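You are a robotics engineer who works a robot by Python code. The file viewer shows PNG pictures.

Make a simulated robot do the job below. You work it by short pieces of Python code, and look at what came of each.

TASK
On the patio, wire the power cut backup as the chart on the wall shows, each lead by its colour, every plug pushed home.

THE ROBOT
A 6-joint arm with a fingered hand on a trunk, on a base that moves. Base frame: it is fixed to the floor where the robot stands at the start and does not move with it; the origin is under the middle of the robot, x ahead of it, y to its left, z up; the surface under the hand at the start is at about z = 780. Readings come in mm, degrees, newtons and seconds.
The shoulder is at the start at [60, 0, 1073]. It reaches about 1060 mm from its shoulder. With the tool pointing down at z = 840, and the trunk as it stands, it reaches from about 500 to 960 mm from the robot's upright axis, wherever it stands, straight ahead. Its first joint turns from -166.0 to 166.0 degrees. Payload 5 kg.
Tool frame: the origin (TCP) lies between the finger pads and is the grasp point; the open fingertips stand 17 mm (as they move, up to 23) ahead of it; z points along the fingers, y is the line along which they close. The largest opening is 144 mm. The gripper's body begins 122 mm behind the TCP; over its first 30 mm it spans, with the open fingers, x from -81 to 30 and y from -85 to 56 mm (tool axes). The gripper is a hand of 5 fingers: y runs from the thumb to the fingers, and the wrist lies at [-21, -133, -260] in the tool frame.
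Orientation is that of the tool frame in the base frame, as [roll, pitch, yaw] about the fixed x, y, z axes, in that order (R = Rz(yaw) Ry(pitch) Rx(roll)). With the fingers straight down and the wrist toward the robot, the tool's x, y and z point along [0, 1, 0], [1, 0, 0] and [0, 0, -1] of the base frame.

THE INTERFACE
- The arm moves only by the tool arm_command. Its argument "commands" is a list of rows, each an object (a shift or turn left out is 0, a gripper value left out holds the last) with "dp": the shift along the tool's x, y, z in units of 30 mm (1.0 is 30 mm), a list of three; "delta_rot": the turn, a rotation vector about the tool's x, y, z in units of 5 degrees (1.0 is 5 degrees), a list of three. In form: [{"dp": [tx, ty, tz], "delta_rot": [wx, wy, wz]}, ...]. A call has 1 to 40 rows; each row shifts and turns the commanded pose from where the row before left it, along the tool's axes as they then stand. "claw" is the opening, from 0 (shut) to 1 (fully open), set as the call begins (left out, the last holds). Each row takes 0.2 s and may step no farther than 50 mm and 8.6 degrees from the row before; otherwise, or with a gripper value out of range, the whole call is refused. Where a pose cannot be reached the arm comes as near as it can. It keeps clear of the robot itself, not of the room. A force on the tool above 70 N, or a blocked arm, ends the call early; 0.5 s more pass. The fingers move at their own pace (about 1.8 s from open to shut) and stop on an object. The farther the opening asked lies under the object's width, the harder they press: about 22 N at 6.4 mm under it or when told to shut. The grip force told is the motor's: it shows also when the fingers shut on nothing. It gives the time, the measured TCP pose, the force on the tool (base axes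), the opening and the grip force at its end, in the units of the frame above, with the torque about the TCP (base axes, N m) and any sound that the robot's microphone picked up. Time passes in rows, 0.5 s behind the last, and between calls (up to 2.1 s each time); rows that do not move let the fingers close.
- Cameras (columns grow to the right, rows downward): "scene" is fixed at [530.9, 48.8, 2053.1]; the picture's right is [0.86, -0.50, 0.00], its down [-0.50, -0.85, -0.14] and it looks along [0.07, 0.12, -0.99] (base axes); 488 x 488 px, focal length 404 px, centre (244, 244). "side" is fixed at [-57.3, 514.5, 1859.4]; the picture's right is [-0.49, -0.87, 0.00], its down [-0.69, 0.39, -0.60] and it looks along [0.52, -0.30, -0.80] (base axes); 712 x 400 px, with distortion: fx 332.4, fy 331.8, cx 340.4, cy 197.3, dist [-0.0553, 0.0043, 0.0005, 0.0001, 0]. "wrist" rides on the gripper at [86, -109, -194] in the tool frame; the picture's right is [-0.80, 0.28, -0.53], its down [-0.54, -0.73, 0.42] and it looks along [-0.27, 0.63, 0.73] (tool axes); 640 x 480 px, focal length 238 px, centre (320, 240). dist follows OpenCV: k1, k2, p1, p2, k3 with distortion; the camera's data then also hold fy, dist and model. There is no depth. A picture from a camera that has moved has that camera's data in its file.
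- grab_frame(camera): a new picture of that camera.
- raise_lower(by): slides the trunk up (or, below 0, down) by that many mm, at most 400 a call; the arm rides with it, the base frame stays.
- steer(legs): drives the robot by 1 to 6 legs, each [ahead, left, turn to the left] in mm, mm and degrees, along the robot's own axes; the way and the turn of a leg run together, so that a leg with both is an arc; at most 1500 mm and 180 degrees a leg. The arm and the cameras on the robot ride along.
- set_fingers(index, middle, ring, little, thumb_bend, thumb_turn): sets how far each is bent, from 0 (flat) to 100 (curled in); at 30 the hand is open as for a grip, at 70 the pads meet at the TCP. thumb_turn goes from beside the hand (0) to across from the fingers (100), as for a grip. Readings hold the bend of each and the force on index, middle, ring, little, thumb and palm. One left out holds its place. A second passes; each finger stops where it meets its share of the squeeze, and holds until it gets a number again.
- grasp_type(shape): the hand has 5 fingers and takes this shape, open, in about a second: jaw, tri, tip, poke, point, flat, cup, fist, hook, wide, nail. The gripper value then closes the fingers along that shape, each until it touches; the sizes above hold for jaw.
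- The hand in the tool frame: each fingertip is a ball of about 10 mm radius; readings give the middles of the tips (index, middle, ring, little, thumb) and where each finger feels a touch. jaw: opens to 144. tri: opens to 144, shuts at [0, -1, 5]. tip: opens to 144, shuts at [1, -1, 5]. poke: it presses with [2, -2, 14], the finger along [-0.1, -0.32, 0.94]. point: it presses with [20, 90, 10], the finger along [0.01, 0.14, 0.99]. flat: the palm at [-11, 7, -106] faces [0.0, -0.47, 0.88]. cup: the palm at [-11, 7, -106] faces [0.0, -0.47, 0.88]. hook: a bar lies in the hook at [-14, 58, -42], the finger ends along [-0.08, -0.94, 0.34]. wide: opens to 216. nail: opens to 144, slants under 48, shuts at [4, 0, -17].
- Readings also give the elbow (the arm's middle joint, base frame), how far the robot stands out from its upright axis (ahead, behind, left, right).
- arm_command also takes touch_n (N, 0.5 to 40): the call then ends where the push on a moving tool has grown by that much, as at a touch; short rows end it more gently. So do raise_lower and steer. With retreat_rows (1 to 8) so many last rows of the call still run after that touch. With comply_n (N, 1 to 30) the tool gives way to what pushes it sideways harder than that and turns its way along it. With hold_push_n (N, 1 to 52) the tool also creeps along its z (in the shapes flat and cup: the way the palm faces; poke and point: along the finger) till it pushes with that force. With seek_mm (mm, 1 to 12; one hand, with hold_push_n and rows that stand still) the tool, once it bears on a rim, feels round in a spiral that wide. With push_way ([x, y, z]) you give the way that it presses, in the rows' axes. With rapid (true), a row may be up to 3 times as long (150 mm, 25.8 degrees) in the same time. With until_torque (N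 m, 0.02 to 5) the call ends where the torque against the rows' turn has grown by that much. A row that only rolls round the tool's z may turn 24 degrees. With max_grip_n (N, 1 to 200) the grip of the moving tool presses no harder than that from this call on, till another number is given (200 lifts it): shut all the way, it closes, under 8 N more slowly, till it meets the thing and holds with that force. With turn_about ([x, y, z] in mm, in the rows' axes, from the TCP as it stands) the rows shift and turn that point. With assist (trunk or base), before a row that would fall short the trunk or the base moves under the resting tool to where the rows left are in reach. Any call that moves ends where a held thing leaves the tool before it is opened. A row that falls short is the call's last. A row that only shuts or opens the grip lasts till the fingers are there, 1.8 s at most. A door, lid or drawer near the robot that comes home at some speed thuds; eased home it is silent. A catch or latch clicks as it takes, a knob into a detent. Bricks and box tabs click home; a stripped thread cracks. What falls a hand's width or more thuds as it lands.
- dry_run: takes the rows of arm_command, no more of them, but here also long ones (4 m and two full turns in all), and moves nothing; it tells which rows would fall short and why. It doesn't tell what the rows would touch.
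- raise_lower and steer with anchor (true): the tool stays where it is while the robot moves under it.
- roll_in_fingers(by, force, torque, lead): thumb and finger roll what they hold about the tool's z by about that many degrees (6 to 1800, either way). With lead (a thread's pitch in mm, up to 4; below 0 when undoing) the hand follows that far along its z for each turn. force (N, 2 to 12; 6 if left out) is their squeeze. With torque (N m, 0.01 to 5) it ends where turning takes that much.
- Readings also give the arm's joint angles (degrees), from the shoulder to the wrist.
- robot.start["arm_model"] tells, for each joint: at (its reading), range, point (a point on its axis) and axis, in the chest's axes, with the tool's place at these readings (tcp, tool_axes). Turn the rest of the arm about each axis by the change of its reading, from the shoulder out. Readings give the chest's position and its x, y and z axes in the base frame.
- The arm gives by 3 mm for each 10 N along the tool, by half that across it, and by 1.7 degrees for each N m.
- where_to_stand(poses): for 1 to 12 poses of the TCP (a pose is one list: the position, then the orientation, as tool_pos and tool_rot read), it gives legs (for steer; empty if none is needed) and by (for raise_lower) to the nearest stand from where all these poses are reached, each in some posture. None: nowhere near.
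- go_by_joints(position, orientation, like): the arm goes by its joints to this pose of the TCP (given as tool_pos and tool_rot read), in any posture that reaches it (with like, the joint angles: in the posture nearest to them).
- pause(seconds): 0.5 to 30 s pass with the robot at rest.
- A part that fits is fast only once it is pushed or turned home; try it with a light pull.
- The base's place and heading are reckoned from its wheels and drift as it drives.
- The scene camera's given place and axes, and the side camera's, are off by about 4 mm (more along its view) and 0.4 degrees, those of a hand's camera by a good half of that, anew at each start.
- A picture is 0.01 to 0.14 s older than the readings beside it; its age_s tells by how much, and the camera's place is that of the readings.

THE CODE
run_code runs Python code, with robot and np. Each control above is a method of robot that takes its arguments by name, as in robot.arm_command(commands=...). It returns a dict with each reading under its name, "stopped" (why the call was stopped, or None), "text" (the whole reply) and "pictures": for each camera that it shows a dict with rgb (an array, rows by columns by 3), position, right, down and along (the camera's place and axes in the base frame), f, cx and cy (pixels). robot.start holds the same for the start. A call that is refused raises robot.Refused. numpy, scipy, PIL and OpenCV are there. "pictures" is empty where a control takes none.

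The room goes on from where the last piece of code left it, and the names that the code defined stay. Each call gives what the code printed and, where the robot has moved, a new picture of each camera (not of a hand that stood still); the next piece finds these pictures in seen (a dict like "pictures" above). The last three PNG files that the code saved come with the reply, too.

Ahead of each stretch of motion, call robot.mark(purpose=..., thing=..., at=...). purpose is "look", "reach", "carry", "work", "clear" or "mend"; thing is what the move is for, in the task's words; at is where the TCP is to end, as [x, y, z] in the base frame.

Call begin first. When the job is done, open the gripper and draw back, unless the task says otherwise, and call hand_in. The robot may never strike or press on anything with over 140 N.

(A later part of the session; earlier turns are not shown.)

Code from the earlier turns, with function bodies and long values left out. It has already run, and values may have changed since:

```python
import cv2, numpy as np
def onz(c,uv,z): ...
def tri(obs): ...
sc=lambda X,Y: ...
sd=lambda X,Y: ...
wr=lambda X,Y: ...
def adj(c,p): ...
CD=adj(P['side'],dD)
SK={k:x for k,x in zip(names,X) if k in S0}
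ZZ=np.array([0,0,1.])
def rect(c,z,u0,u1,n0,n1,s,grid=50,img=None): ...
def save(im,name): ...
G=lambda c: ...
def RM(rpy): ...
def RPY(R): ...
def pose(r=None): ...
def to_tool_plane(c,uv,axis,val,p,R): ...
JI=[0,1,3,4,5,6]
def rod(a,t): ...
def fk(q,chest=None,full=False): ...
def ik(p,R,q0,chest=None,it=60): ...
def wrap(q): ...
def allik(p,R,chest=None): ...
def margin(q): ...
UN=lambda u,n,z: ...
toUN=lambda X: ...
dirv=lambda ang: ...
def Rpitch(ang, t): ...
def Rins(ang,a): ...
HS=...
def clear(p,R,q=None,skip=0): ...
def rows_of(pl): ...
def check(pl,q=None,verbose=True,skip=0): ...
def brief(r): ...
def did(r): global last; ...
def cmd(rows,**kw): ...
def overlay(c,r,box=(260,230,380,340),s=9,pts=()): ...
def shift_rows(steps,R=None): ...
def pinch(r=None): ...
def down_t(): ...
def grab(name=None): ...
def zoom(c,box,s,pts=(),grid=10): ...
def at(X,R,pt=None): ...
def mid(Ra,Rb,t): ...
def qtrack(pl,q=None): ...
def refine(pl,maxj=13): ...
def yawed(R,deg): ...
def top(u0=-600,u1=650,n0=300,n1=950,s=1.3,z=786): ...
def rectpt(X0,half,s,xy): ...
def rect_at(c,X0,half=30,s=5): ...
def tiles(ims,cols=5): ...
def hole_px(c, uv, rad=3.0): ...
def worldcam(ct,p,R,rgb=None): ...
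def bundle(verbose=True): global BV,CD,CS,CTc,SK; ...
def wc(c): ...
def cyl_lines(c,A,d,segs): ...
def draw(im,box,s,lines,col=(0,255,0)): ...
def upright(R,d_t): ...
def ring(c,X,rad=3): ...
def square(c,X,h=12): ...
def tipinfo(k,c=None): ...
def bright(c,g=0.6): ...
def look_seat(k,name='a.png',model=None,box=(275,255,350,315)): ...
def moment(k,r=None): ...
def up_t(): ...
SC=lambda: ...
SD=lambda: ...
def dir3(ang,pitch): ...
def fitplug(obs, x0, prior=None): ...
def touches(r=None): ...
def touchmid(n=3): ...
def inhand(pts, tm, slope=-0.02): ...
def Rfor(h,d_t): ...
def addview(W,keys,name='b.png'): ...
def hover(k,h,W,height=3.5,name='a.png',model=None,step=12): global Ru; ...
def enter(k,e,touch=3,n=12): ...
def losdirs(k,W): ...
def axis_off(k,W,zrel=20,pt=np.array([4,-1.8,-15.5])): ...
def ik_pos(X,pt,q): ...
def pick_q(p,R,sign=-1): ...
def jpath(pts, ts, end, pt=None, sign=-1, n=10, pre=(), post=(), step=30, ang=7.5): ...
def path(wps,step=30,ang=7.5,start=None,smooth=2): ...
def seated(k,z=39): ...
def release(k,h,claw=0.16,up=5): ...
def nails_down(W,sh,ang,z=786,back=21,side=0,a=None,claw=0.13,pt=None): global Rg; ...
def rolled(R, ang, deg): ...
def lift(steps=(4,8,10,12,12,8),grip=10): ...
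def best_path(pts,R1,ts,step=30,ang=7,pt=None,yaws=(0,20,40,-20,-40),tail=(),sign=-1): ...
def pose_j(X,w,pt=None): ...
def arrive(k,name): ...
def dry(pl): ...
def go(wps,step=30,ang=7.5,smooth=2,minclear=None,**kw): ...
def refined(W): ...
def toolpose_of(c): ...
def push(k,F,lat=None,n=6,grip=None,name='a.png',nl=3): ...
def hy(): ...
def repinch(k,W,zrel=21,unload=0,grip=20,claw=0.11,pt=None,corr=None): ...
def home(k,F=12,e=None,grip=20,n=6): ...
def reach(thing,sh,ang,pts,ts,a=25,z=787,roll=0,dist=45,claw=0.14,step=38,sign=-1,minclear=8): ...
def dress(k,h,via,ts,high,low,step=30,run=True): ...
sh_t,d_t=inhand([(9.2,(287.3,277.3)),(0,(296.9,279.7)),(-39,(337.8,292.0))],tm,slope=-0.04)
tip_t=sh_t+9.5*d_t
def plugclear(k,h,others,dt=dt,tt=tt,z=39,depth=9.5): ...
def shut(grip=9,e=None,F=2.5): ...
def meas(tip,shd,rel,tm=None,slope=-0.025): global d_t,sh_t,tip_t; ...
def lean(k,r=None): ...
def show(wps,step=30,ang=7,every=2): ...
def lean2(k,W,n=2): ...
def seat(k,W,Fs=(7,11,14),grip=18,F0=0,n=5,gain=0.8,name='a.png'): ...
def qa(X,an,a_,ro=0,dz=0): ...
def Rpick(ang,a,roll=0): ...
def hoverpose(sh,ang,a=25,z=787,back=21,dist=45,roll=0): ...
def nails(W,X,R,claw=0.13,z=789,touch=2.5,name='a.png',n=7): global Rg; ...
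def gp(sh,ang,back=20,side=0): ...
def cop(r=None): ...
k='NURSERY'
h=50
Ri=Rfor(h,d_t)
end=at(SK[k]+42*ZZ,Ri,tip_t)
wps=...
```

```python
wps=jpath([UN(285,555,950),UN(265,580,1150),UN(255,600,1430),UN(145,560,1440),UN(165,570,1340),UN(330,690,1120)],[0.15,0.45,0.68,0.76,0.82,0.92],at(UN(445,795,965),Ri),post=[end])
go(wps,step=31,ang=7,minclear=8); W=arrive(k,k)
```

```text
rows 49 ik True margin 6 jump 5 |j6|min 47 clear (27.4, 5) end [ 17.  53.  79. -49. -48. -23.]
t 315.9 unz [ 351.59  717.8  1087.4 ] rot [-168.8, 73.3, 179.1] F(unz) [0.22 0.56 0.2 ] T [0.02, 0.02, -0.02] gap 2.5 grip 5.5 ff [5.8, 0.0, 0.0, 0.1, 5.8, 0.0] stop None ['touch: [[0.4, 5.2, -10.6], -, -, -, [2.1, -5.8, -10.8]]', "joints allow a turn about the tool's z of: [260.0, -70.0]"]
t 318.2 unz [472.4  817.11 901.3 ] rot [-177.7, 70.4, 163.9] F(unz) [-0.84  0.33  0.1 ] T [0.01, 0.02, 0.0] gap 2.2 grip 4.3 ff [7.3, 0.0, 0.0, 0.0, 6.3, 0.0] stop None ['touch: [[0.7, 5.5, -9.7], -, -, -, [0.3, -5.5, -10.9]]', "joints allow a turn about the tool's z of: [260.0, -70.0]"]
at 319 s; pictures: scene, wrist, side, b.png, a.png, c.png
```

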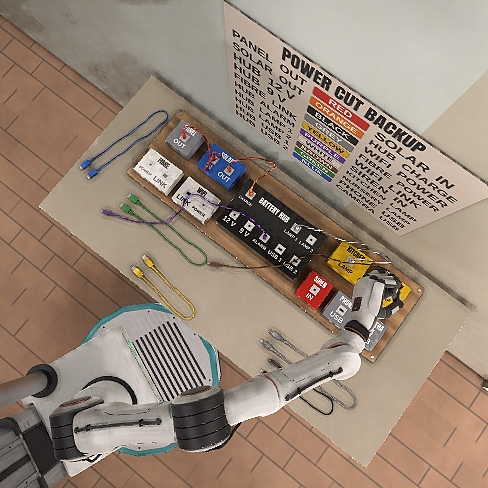

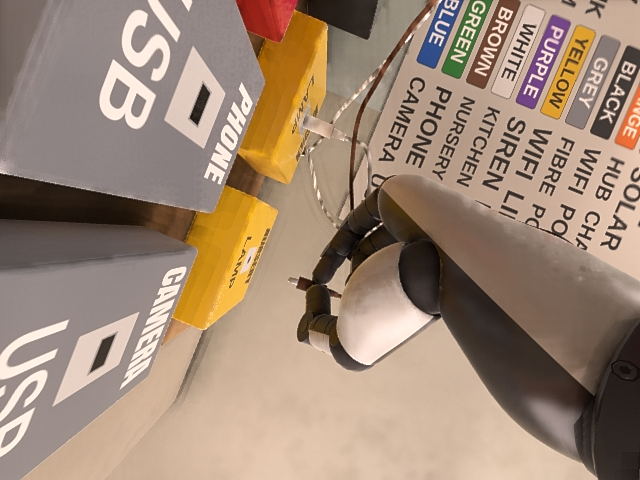

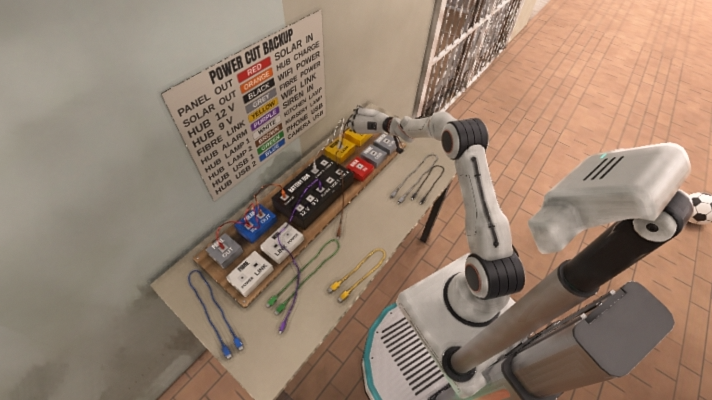

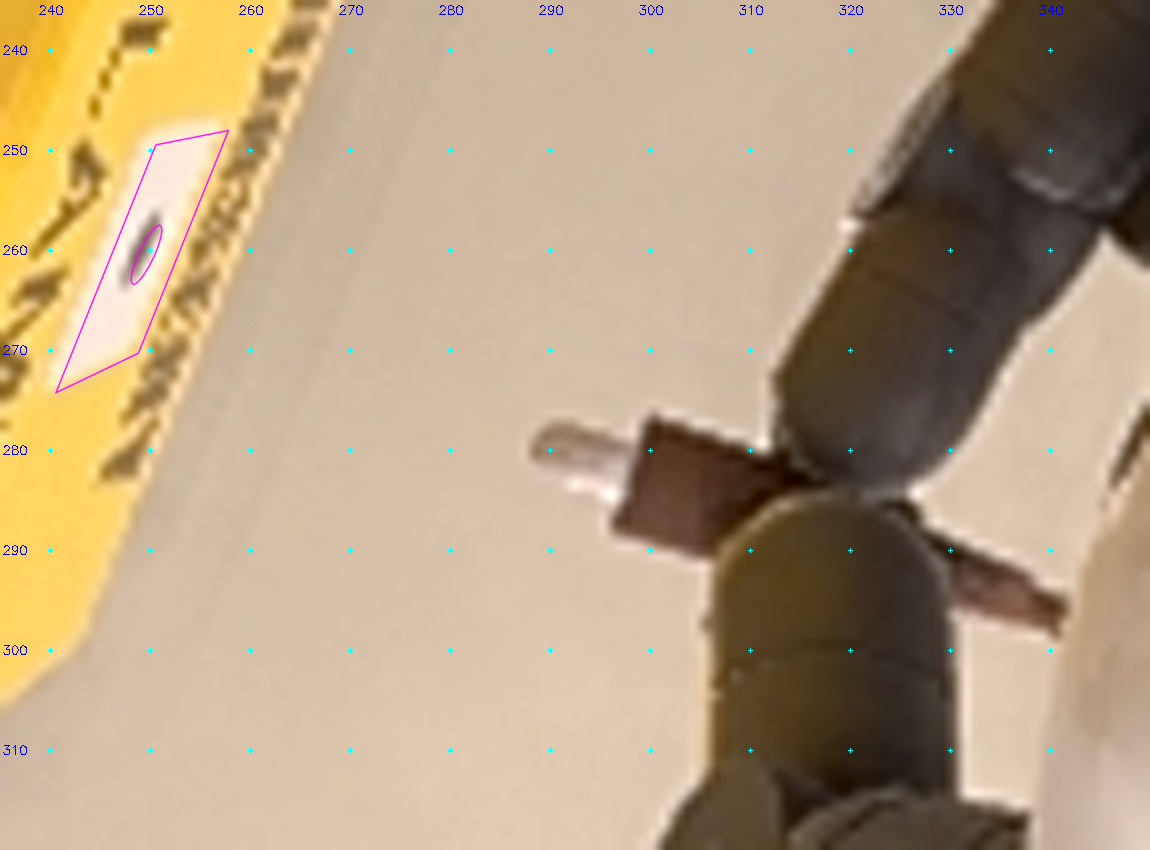

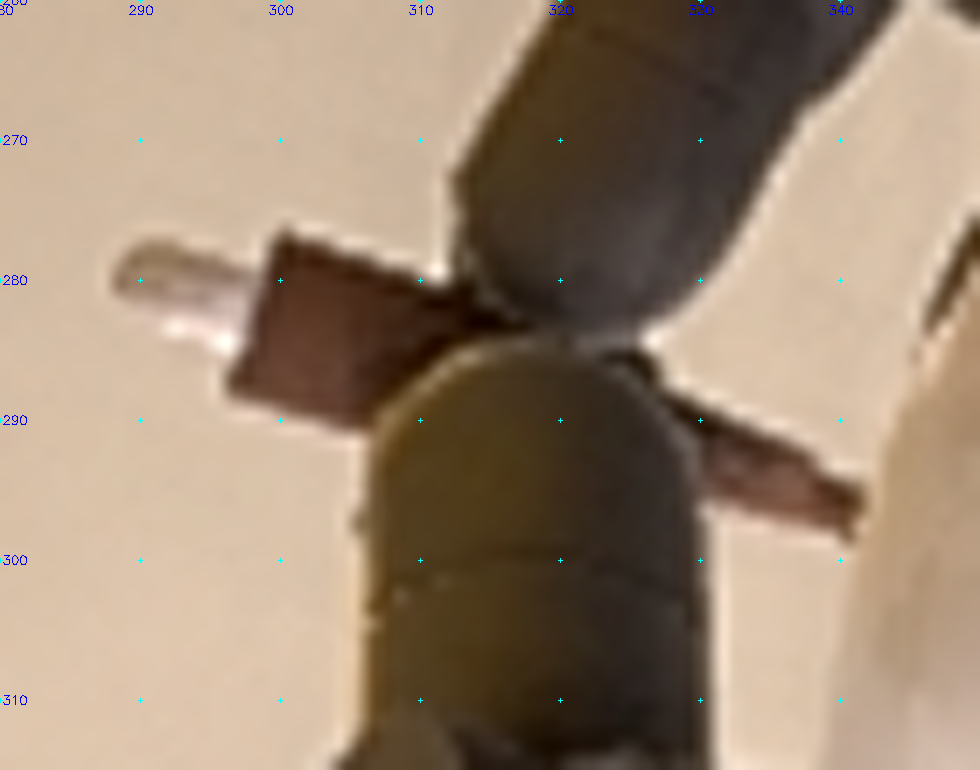

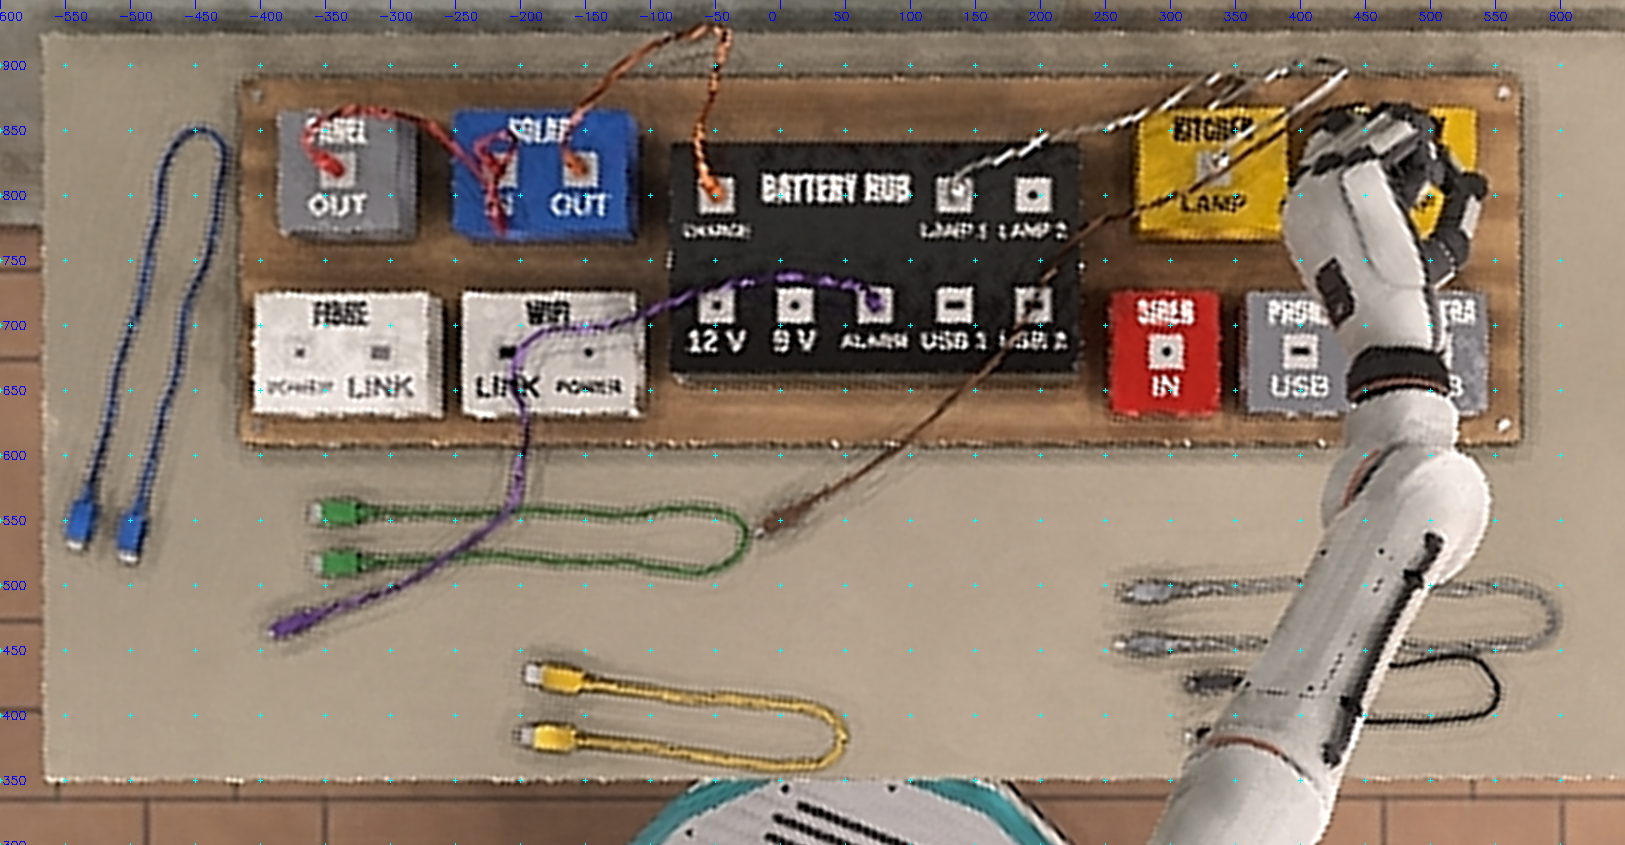

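```python
meas((288.2,279.3),(298.2,282.3),(337.8,294.7),touchmid(2),slope=-0.015)
W=grab(); ob=addview(W,['NURSERY','PHONE','CAMERA']); bundle(False); refined(W)
Wh=hover(k,h,W)
```

```text
in hand [19.85 -1.22 -0.97 25.72 -0.03] grip at -21.2 res [ 1.52  0.13 -0.49 -0.22 -0.82 -0.52  0.96 -0.35 -0.52]
NURSERY [-0.37 -0.67] 10 True
PHONE [-0.19 -1.19] 384 True
CAMERA [-1.64  0.14] 365 True
cost 27.8 n 320 hand [-0.33  1.83 -0.14  0.14 -0.04  0.04] +- [0.37 0.41 0.41 0.06 0.06 0.05] th 0.06
pose fix [0.12 0.07 0.2 ] [-0.   -0.01 -0.01]
rows 6 ik True margin 62 jump 3 |j6|min 47 clear (22.3, 1) end [ 18.  56.  76. -56. -47. -13.]
t 320.2 unz [472.67 818.62 863.  ] rot [176.0, 64.3, 158.1] F(unz) [0.3 0.2 0. ] T [0.01, -0.01, 0.02] gap 2.4 grip 5.1 ff [6.3, 0.0, 0.0, 0.0, 5.8, 0.0] stop None ['touch: [[1.0, 4.9, -8.4], -, -, -, [0.8, -4.3, -10.7]]', "joints allow a turn about the tool's z of: [240.0, -80.0]"]
tip-hole [-0.4   1.39  3.56] [-0.  0. -1.]
at 320 s; pictures: scene, wrist, side, b.png, a.png
```

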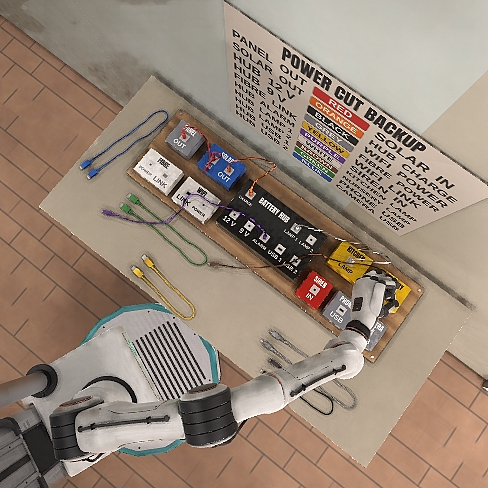

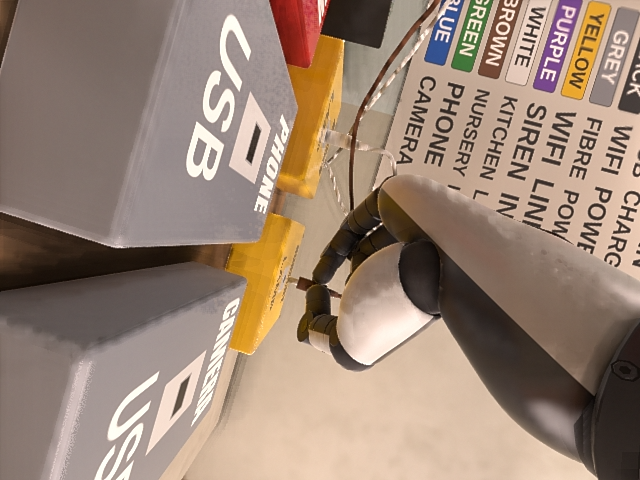

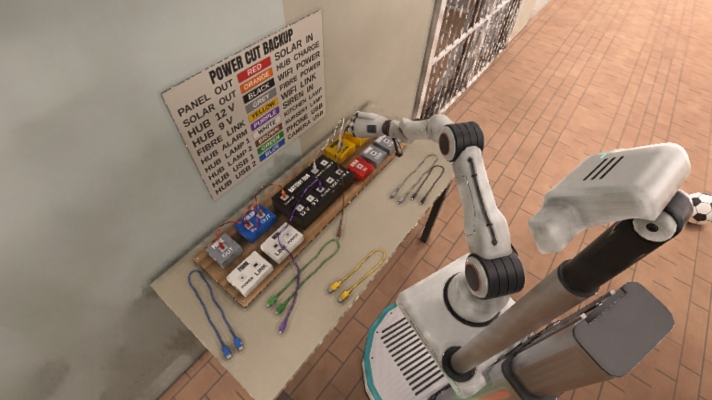

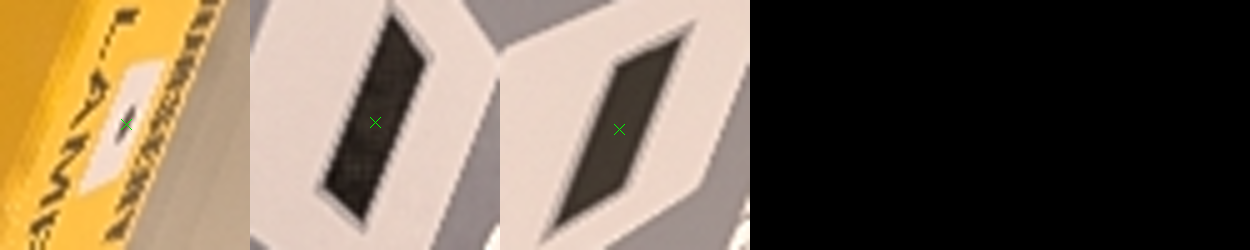

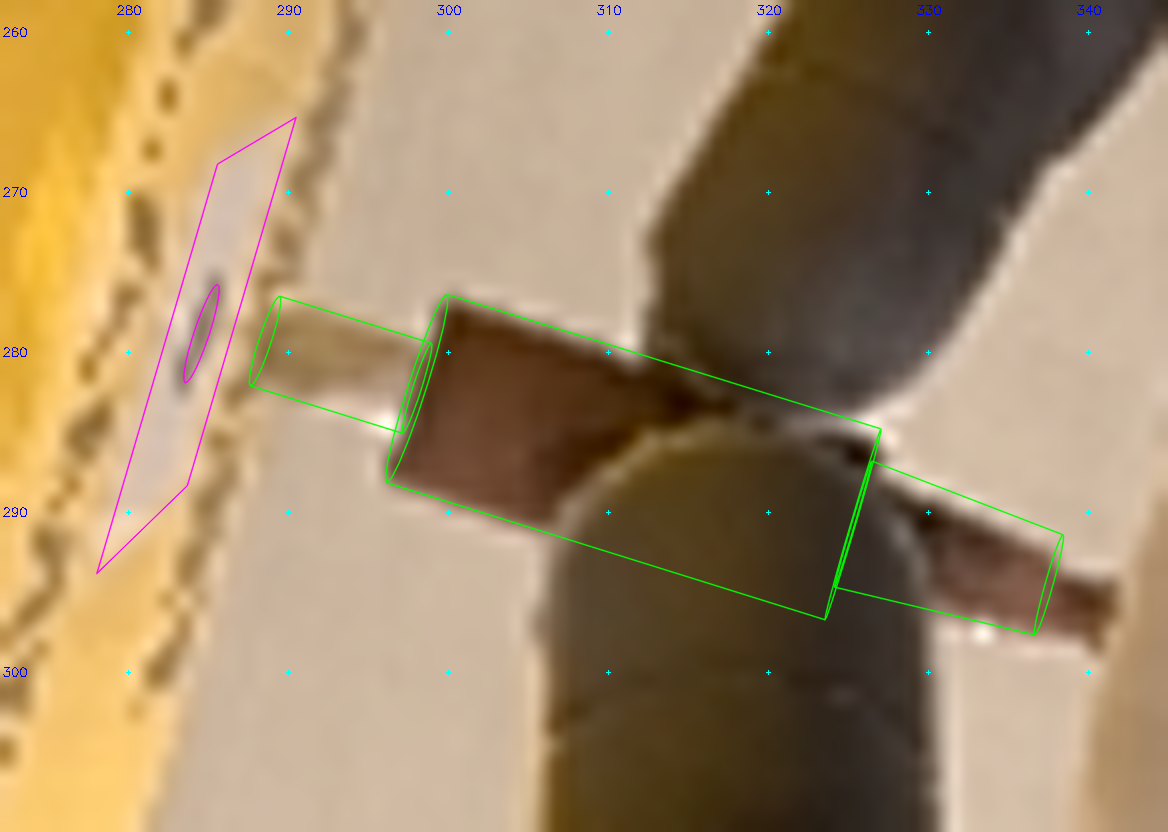

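```python
Wn=Wh; los,lf=losdirs(k,Wh); hd,y=hy(); W,t=enter(k,UN(0.4,-1.3,0),touch=3); W=look_seat(k); print(lean2(k,W))
```

```text
t 322.3 unz [470.84 816.98 856.7 ] rot [176.0, 64.1, 158.1] F(unz) [-0.61 -0.73 -1.2 ] T [0.0, -0.03, 0.01] gap 1.9 grip 7.6 ff [6.9, 0.1, 0.0, 0.0, 7.6, 0.0] stop stopped in row 8: the force on the tool changed by as much as was asked; the commanded pose now lies on the row's line, as far along as the tool got ['touch: [[0.7, 5.9, -9.5], -, -, -, [0.9, -5.1, -10.0]]', "joints allow a turn about the tool's z of: [240.0, -80.0]", "stopped in row 8: the force on the tool changed by as much as was asked; the commanded pose now lies on the row's line, as far along as the tool got"]
tip [-1.43  0.31 -3.24]
[-1.83  1.3  27.18]
at 322 s; pictures: scene, wrist, side, a.png
```

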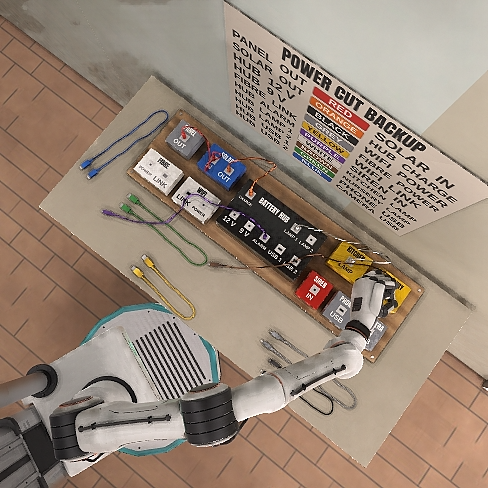

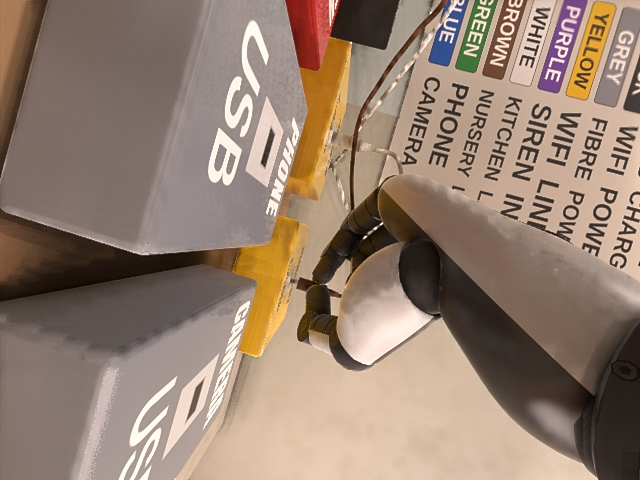

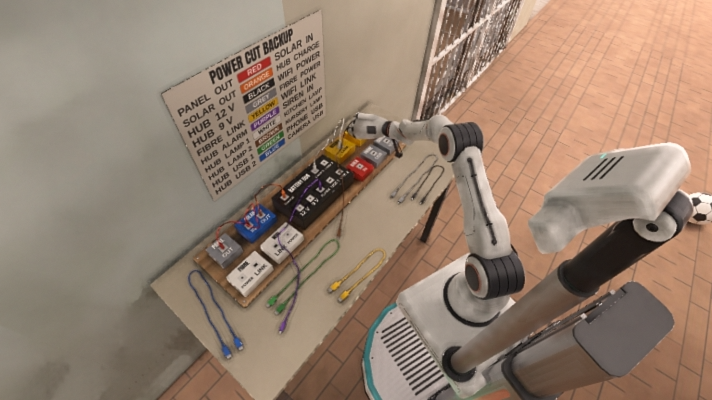

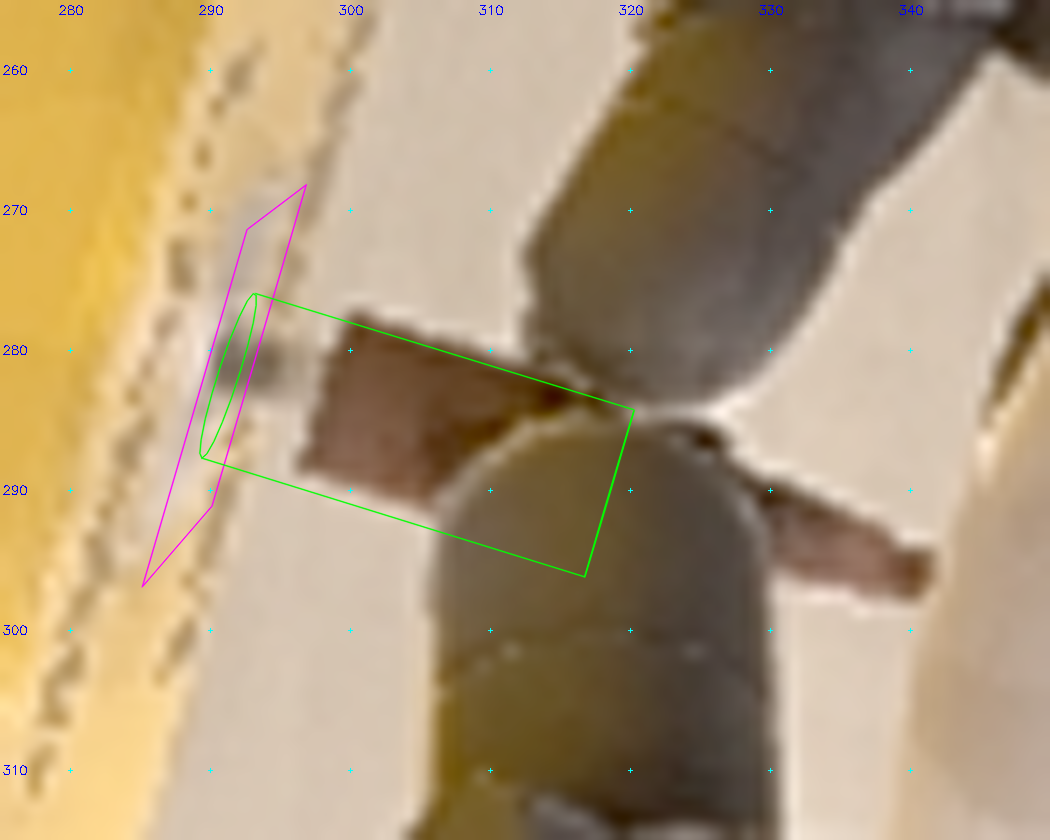

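```python
W=push(k,7,UN(1.4,-1.0,0),n=4,nl=2); print(lean2(k,W)); W=seat(k,W,(14,),grip=20,F0=9,n=7)
```

```text
t 323.4 unz [473.64 816.73 853.8 ] rot [175.9, 64.4, 157.9] F(unz) [-1.38  0.87  4.2 ] T [0.01, 0.06, -0.03] gap 2.1 grip 10.8 ff [12.0, 0.0, 0.0, 0.1, 10.4, 0.0] stop None ['mean force: [0.31, 0.98, 5.06]', 'touch: [[1.4, 5.0, -9.3], -, -, -, [0.4, -5.2, -9.0]]', "joints allow a turn about the tool's z of: [240.0, -80.0]"]
tip [ 1.61  0.16 -5.15] F along h,y [-0.22  1.61] mean [-0.02  1.03] 
[ 1.44  1.05 25.18]
lean [ 1.44  1.05 25.18] lat [-1.01 -1.22 -0.  ]
t 325.1 unz [471.93 817.3  849.6 ] rot [175.8, 64.5, 158.0] F(unz) [-3.11  2.2  11.7 ] T [0.05, 0.08, -0.04] gap 1.1 grip 20.2 ff [22.8, 0.1, 0.1, 0.1, 20.0, 0.0] stop None ['mean force: [0.13, 2.37, 10.4]', 'touch: [[0.7, 5.5, -7.4], -, -, -, [-2.2, -4.3, -10.0]]', "joints allow a turn about the tool's z of: [240.0, -70.0]"]
tip [-0.31  0.61 -9.66] F along h,y [-0.3  3.8] mean [-0.62  2.29] 
lean [-0.09  2.07 21.15] snap False
at 325 s; pictures: scene, wrist, side, a.png
```

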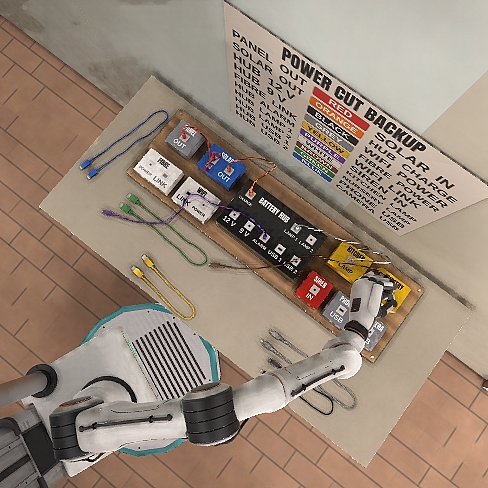

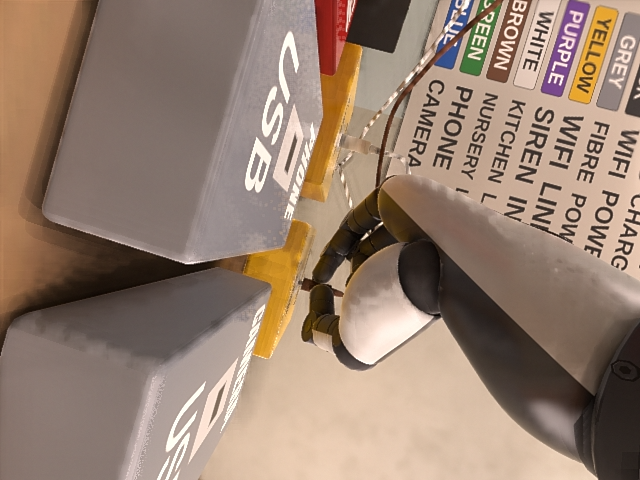

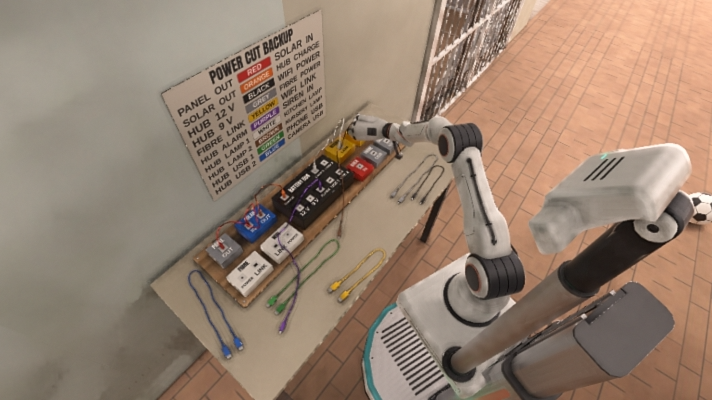

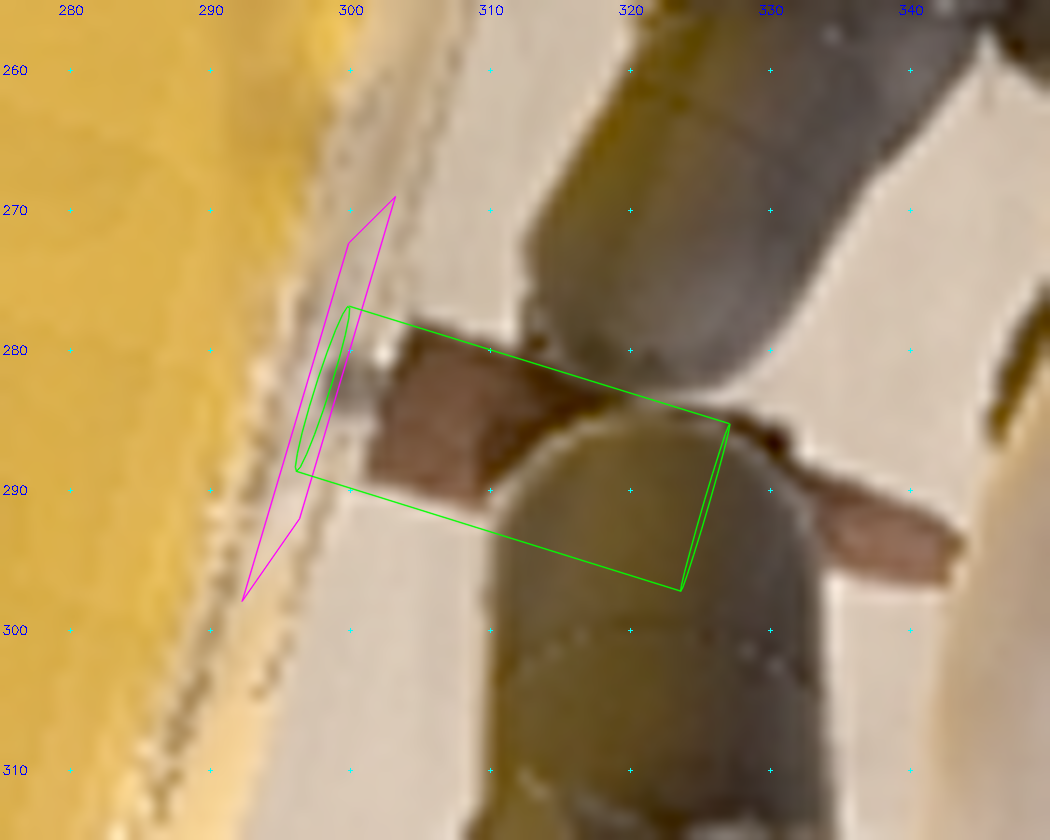

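```python
W=push(k,14,UN(0.5,-2.0,0),n=6,nl=2); print(lean2(k,W))
```

```text
t 326.6 unz [471.79 815.31 845.2 ] rot [175.7, 64.5, 158.0] F(unz) [-2.86  0.38 14.2 ] T [0.13, 0.06, -0.04] gap 1.4 grip 19.8 ff [23.5, 0.0, 0.0, 0.0, 20.0, 0.0] stop None ['mean force: [0.28, 3.1, 10.86]', 'touch: [[1.3, 6.0, -7.9], -, -, -, [-3.6, -4.3, -9.9]]', "joints allow a turn about the tool's z of: [250.0, -70.0]", 'heard: snap']
tip [ -0.19  -0.44 -14.33] F along h,y [-1.54  2.44] mean [-0.7   3.03] SNAP
[ 0.03  1.72 17.37]
at 327 s; pictures: scene, wrist, side, a.png
```

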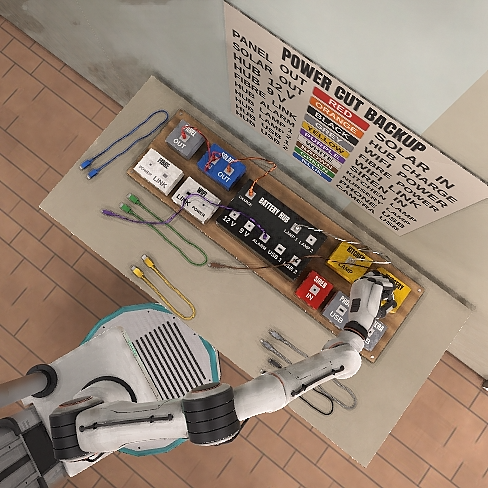

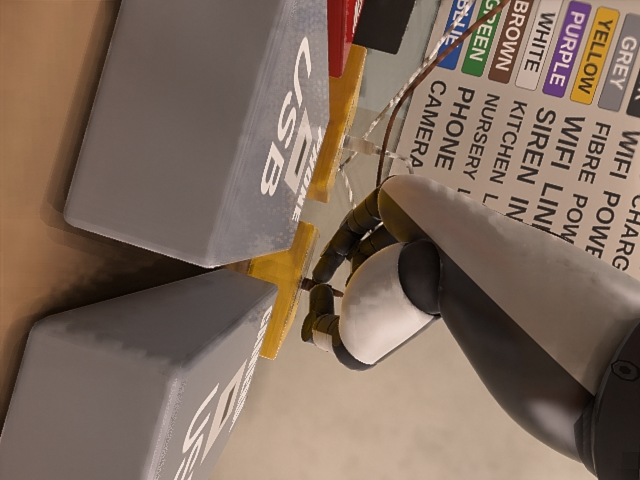

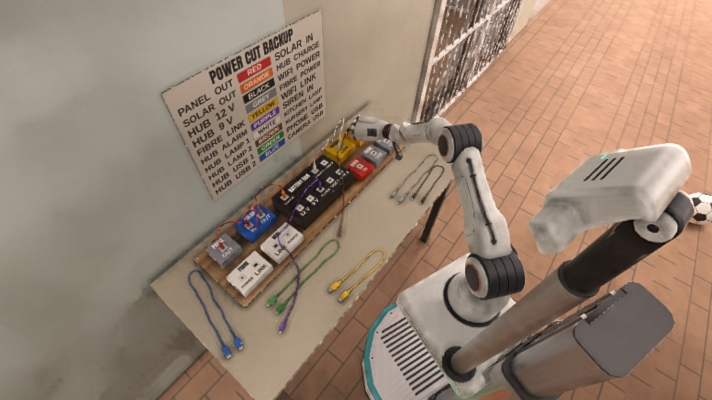

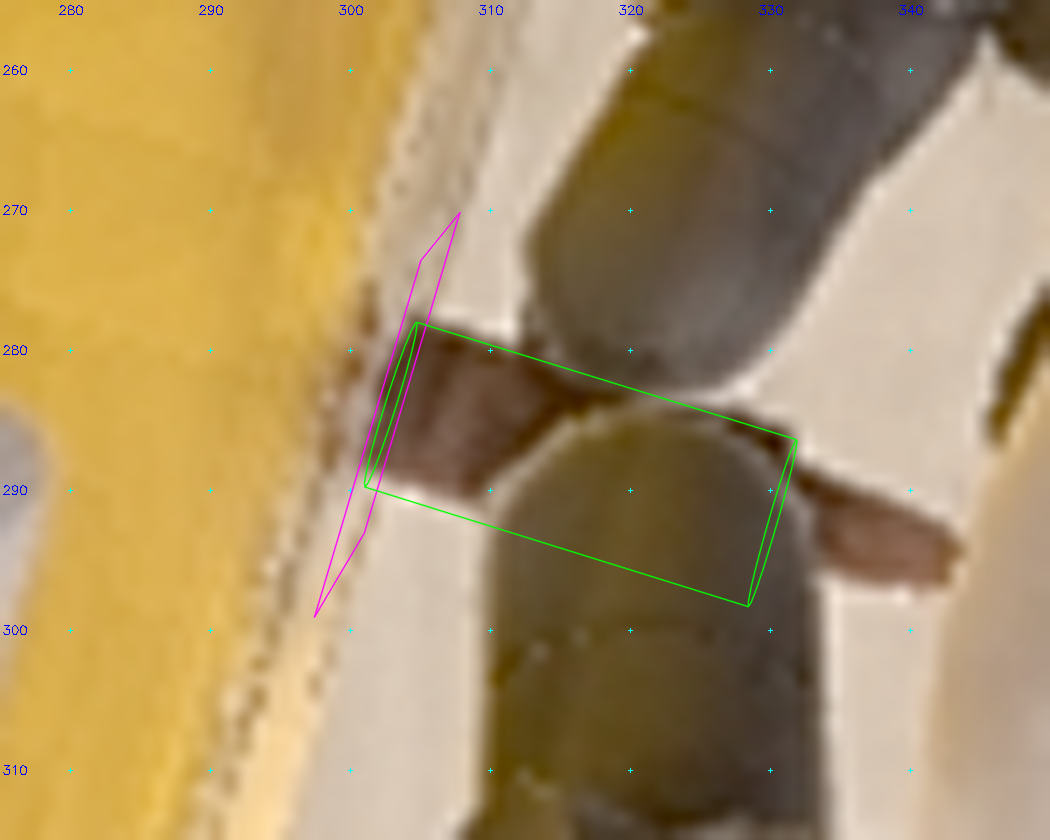

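```python
W=release(k,h+10,up=8); save(top(),'b.png'); save(top(-100,100,470,630,5),'c.png')
```

```text
t 328.9 unz [454.97 781.64 861.6 ] rot [176.0, 64.4, 158.3] F(unz) [-0.15  0.71 -0.1 ] T [0.0, -0.01, 0.0] gap 22.9 grip 0.0 ff [0.0, 0.0, 0.1, 0.0, 0.0, 0.1] stop None ["joints allow a turn about the tool's z of: [250.0, -70.0]"]
at 329 s; pictures: scene, wrist, side, a.png, b.png, c.png
```

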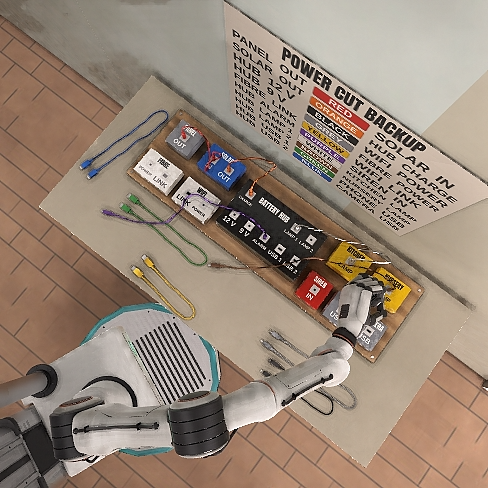

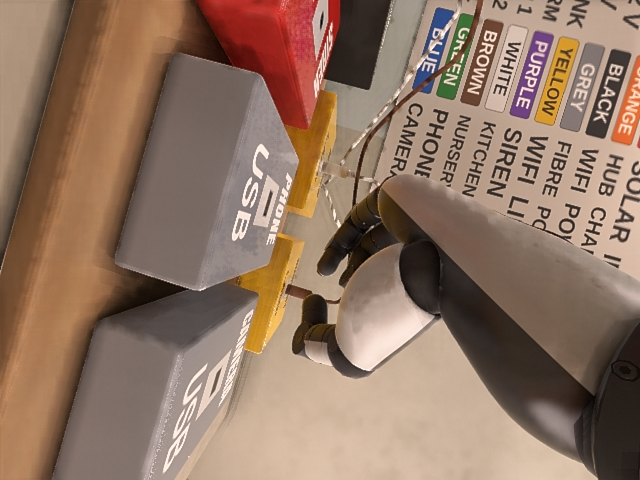

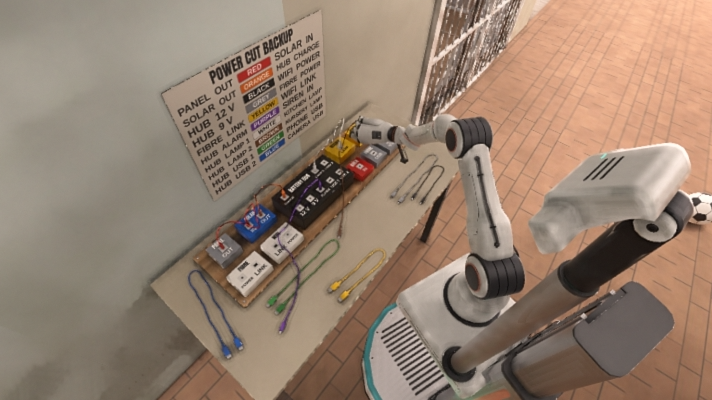

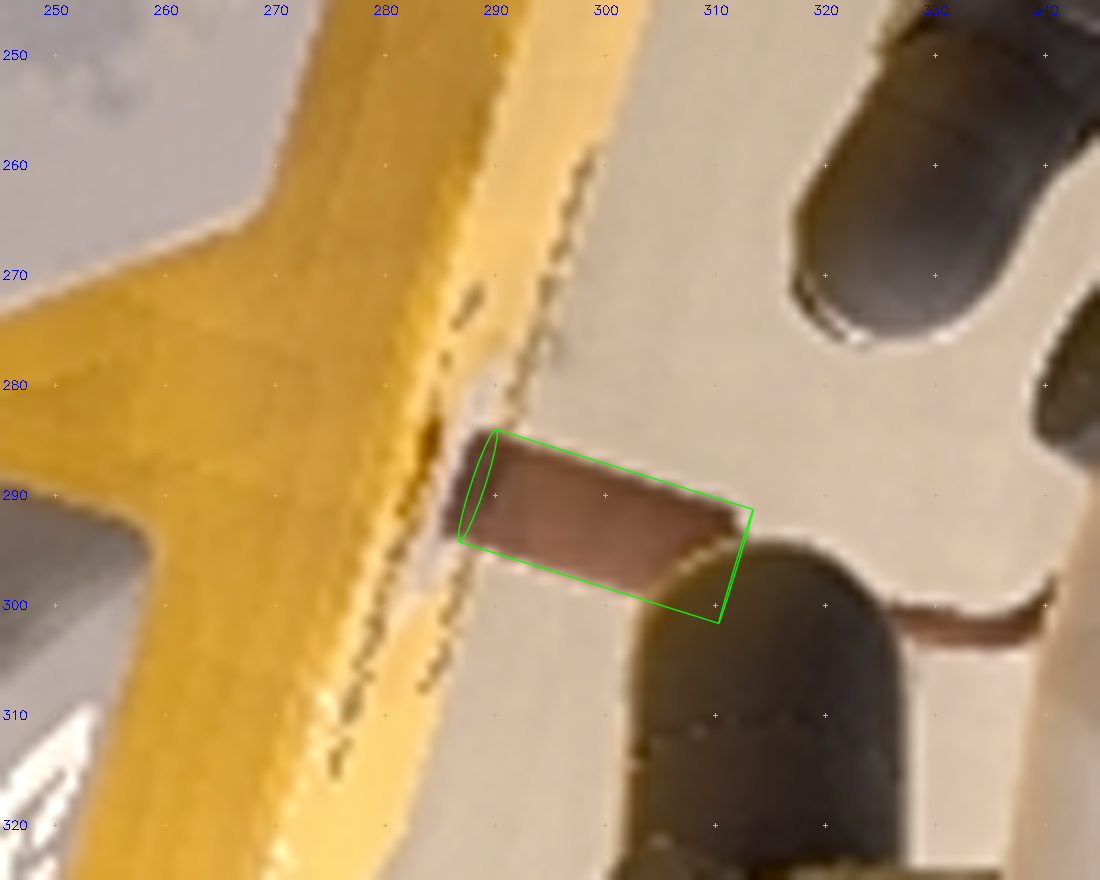

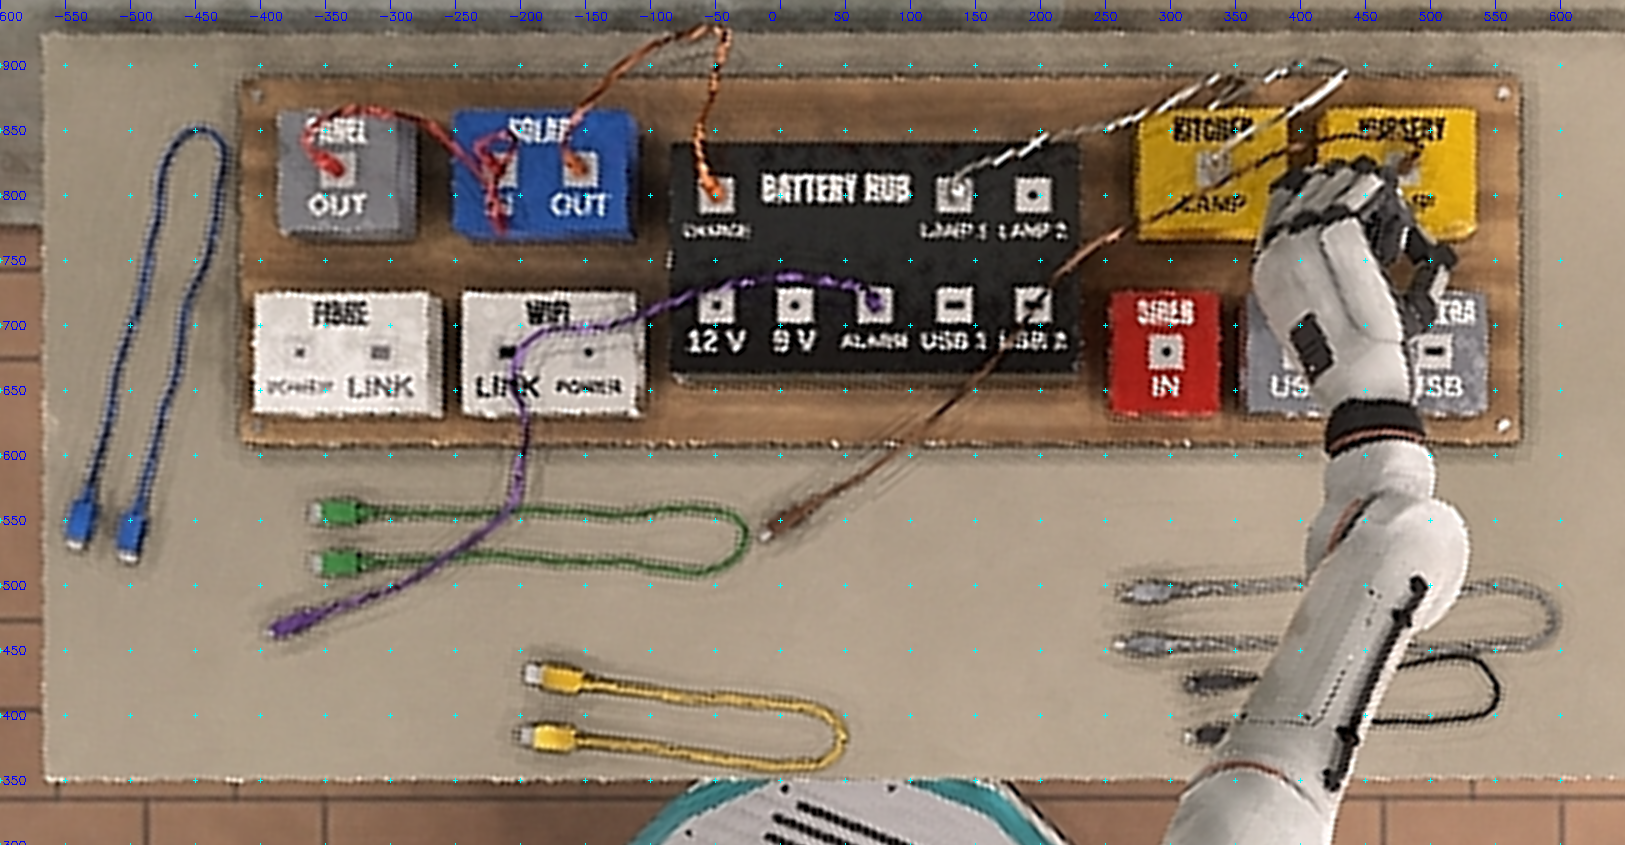

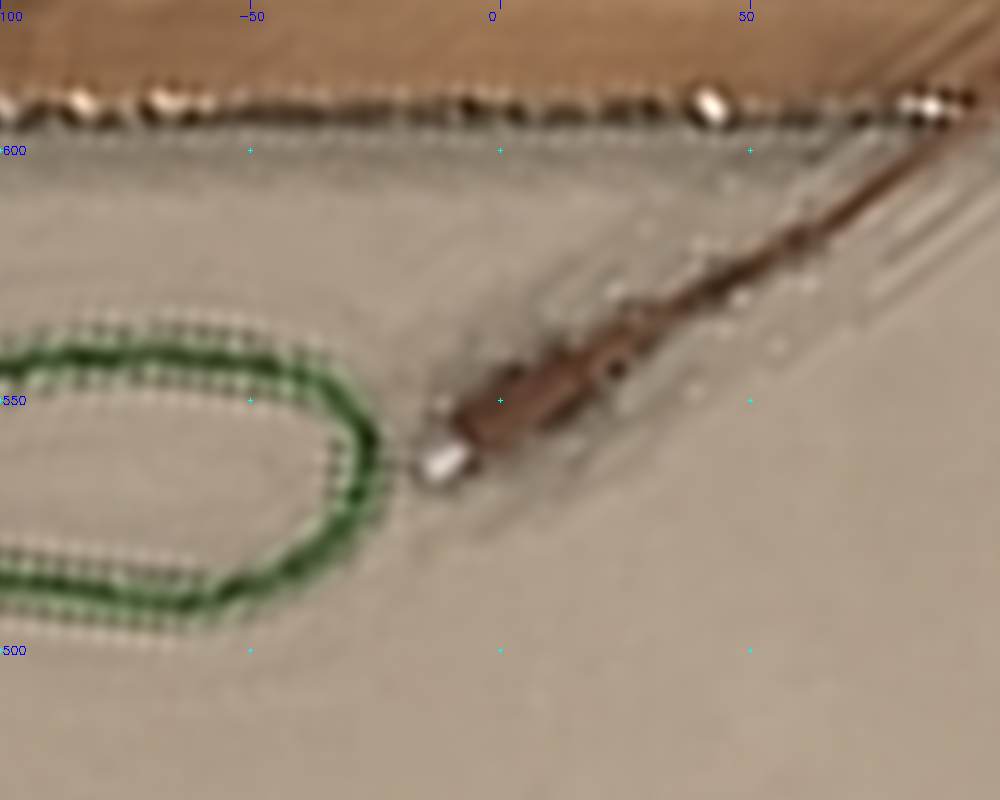

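```python
save(rect(CD,786,-100,100,470,630,5,img=G('side')['rgb']),'a.png')
for a_,ro in ((25,0),(20,8),(18,8),(15,8)):
    R=Rpick(211,a_,ro); X=gp((-7,541),211,20); p,R=at(UN(X[0],X[1],785),R); C=toUN(p+HS[:,:3]@R.T); print(a_,ro,clear(p,R,None,2),pick_q(p,R)[JI].round(),np.c_[C[:,:2],C[:,2]-HS[:,3]][[5,9,11,12]].round().tolist())
for h_ in (100,105,110):
  for a_ in (15,20,25):
    dt=np.array([np.cos(np.radians(a_)),-0.02,np.sin(np.radians(a_))]); print(h_,a_,plugclear('LAMP2',h_,['LAMP1','ALARM'],dt,np.array([1.5,-1,-9])+28*dt))
```

```text
25 0 (-11.0, 11) [ -2.  35. 115. -97. -55.  95.] [[42.0, 514.0, 788.0], [3.0, 607.0, 789.0], [24.0, 617.0, 781.0], [52.0, 631.0, 791.0]]
20 8 (-3.6, 11) [ -0.  34. 121. -83. -55.  76.] [[42.0, 512.0, 782.0], [4.0, 604.0, 798.0], [24.0, 615.0, 791.0], [52.0, 627.0, 804.0]]
18 8 (-2.1, 11) [ -1.  33. 122. -82. -53.  73.] [[41.0, 511.0, 782.0], [3.0, 604.0, 799.0], [24.0, 615.0, 793.0], [52.0, 626.0, 807.0]]
15 8 (0.2, 11) [ -2.  31. 124. -80. -50.  69.] [[41.0, 511.0, 783.0], [2.0, 603.0, 800.0], [23.0, 614.0, 795.0], [51.0, 625.0, 811.0]]
100 15 ([('LAMP1', 12, 9), ('ALARM', 61, 3)], ([12.0, 56.0, 81.0, -65.0, -91.0, -10.0], 62), (1.2, 19))
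100 20 ([('LAMP1', 10, 9), ('ALARM', 62, 3)], ([11.0, 55.0, 81.0, -70.0, -88.0, -5.0], 63), (8.0, 1))
100 25 ([('LAMP1', 8, 9), ('ALARM', 62, 3)], ([11.0, 54.0, 79.0, -75.0, -85.0, 1.0], 64), (7.0, 9))
105 15 ([('LAMP1', 16, 9), ('ALARM', 67, 3)], ([12.0, 59.0, 75.0, -67.0, -96.0, -5.0], 59), (-9.4, 19))
105 20 ([('LAMP1', 15, 9), ('ALARM', 67, 3)], ([12.0, 58.0, 75.0, -72.0, -93.0, 0.0], 60), (7.6, 19))
105 25 ([('LAMP1', 13, 9), ('ALARM', 67, 3)], ([11.0, 57.0, 73.0, -76.0, -91.0, 5.0], 61), (8.8, 1))
110 15 ([('LAMP1', 21, 9), ('ALARM', 70, 9)], ([13.0, 63.0, 68.0, -68.0, -102.0, 1.0], 55), (-12.7, 19))
110 20 ([('LAMP1', 19, 9), ('ALARM', 70, 9)], ([12.0, 61.0, 68.0, -73.0, -99.0, 5.0], 57), (5.5, 19))
110 25 ([('LAMP1', 17, 9), ('ALARM', 71, 9)], ([11.0, 60.0, 66.0, -78.0, -97.0, 10.0], 58), (8.8, 1))
at 329 s; pictures: a.png
```

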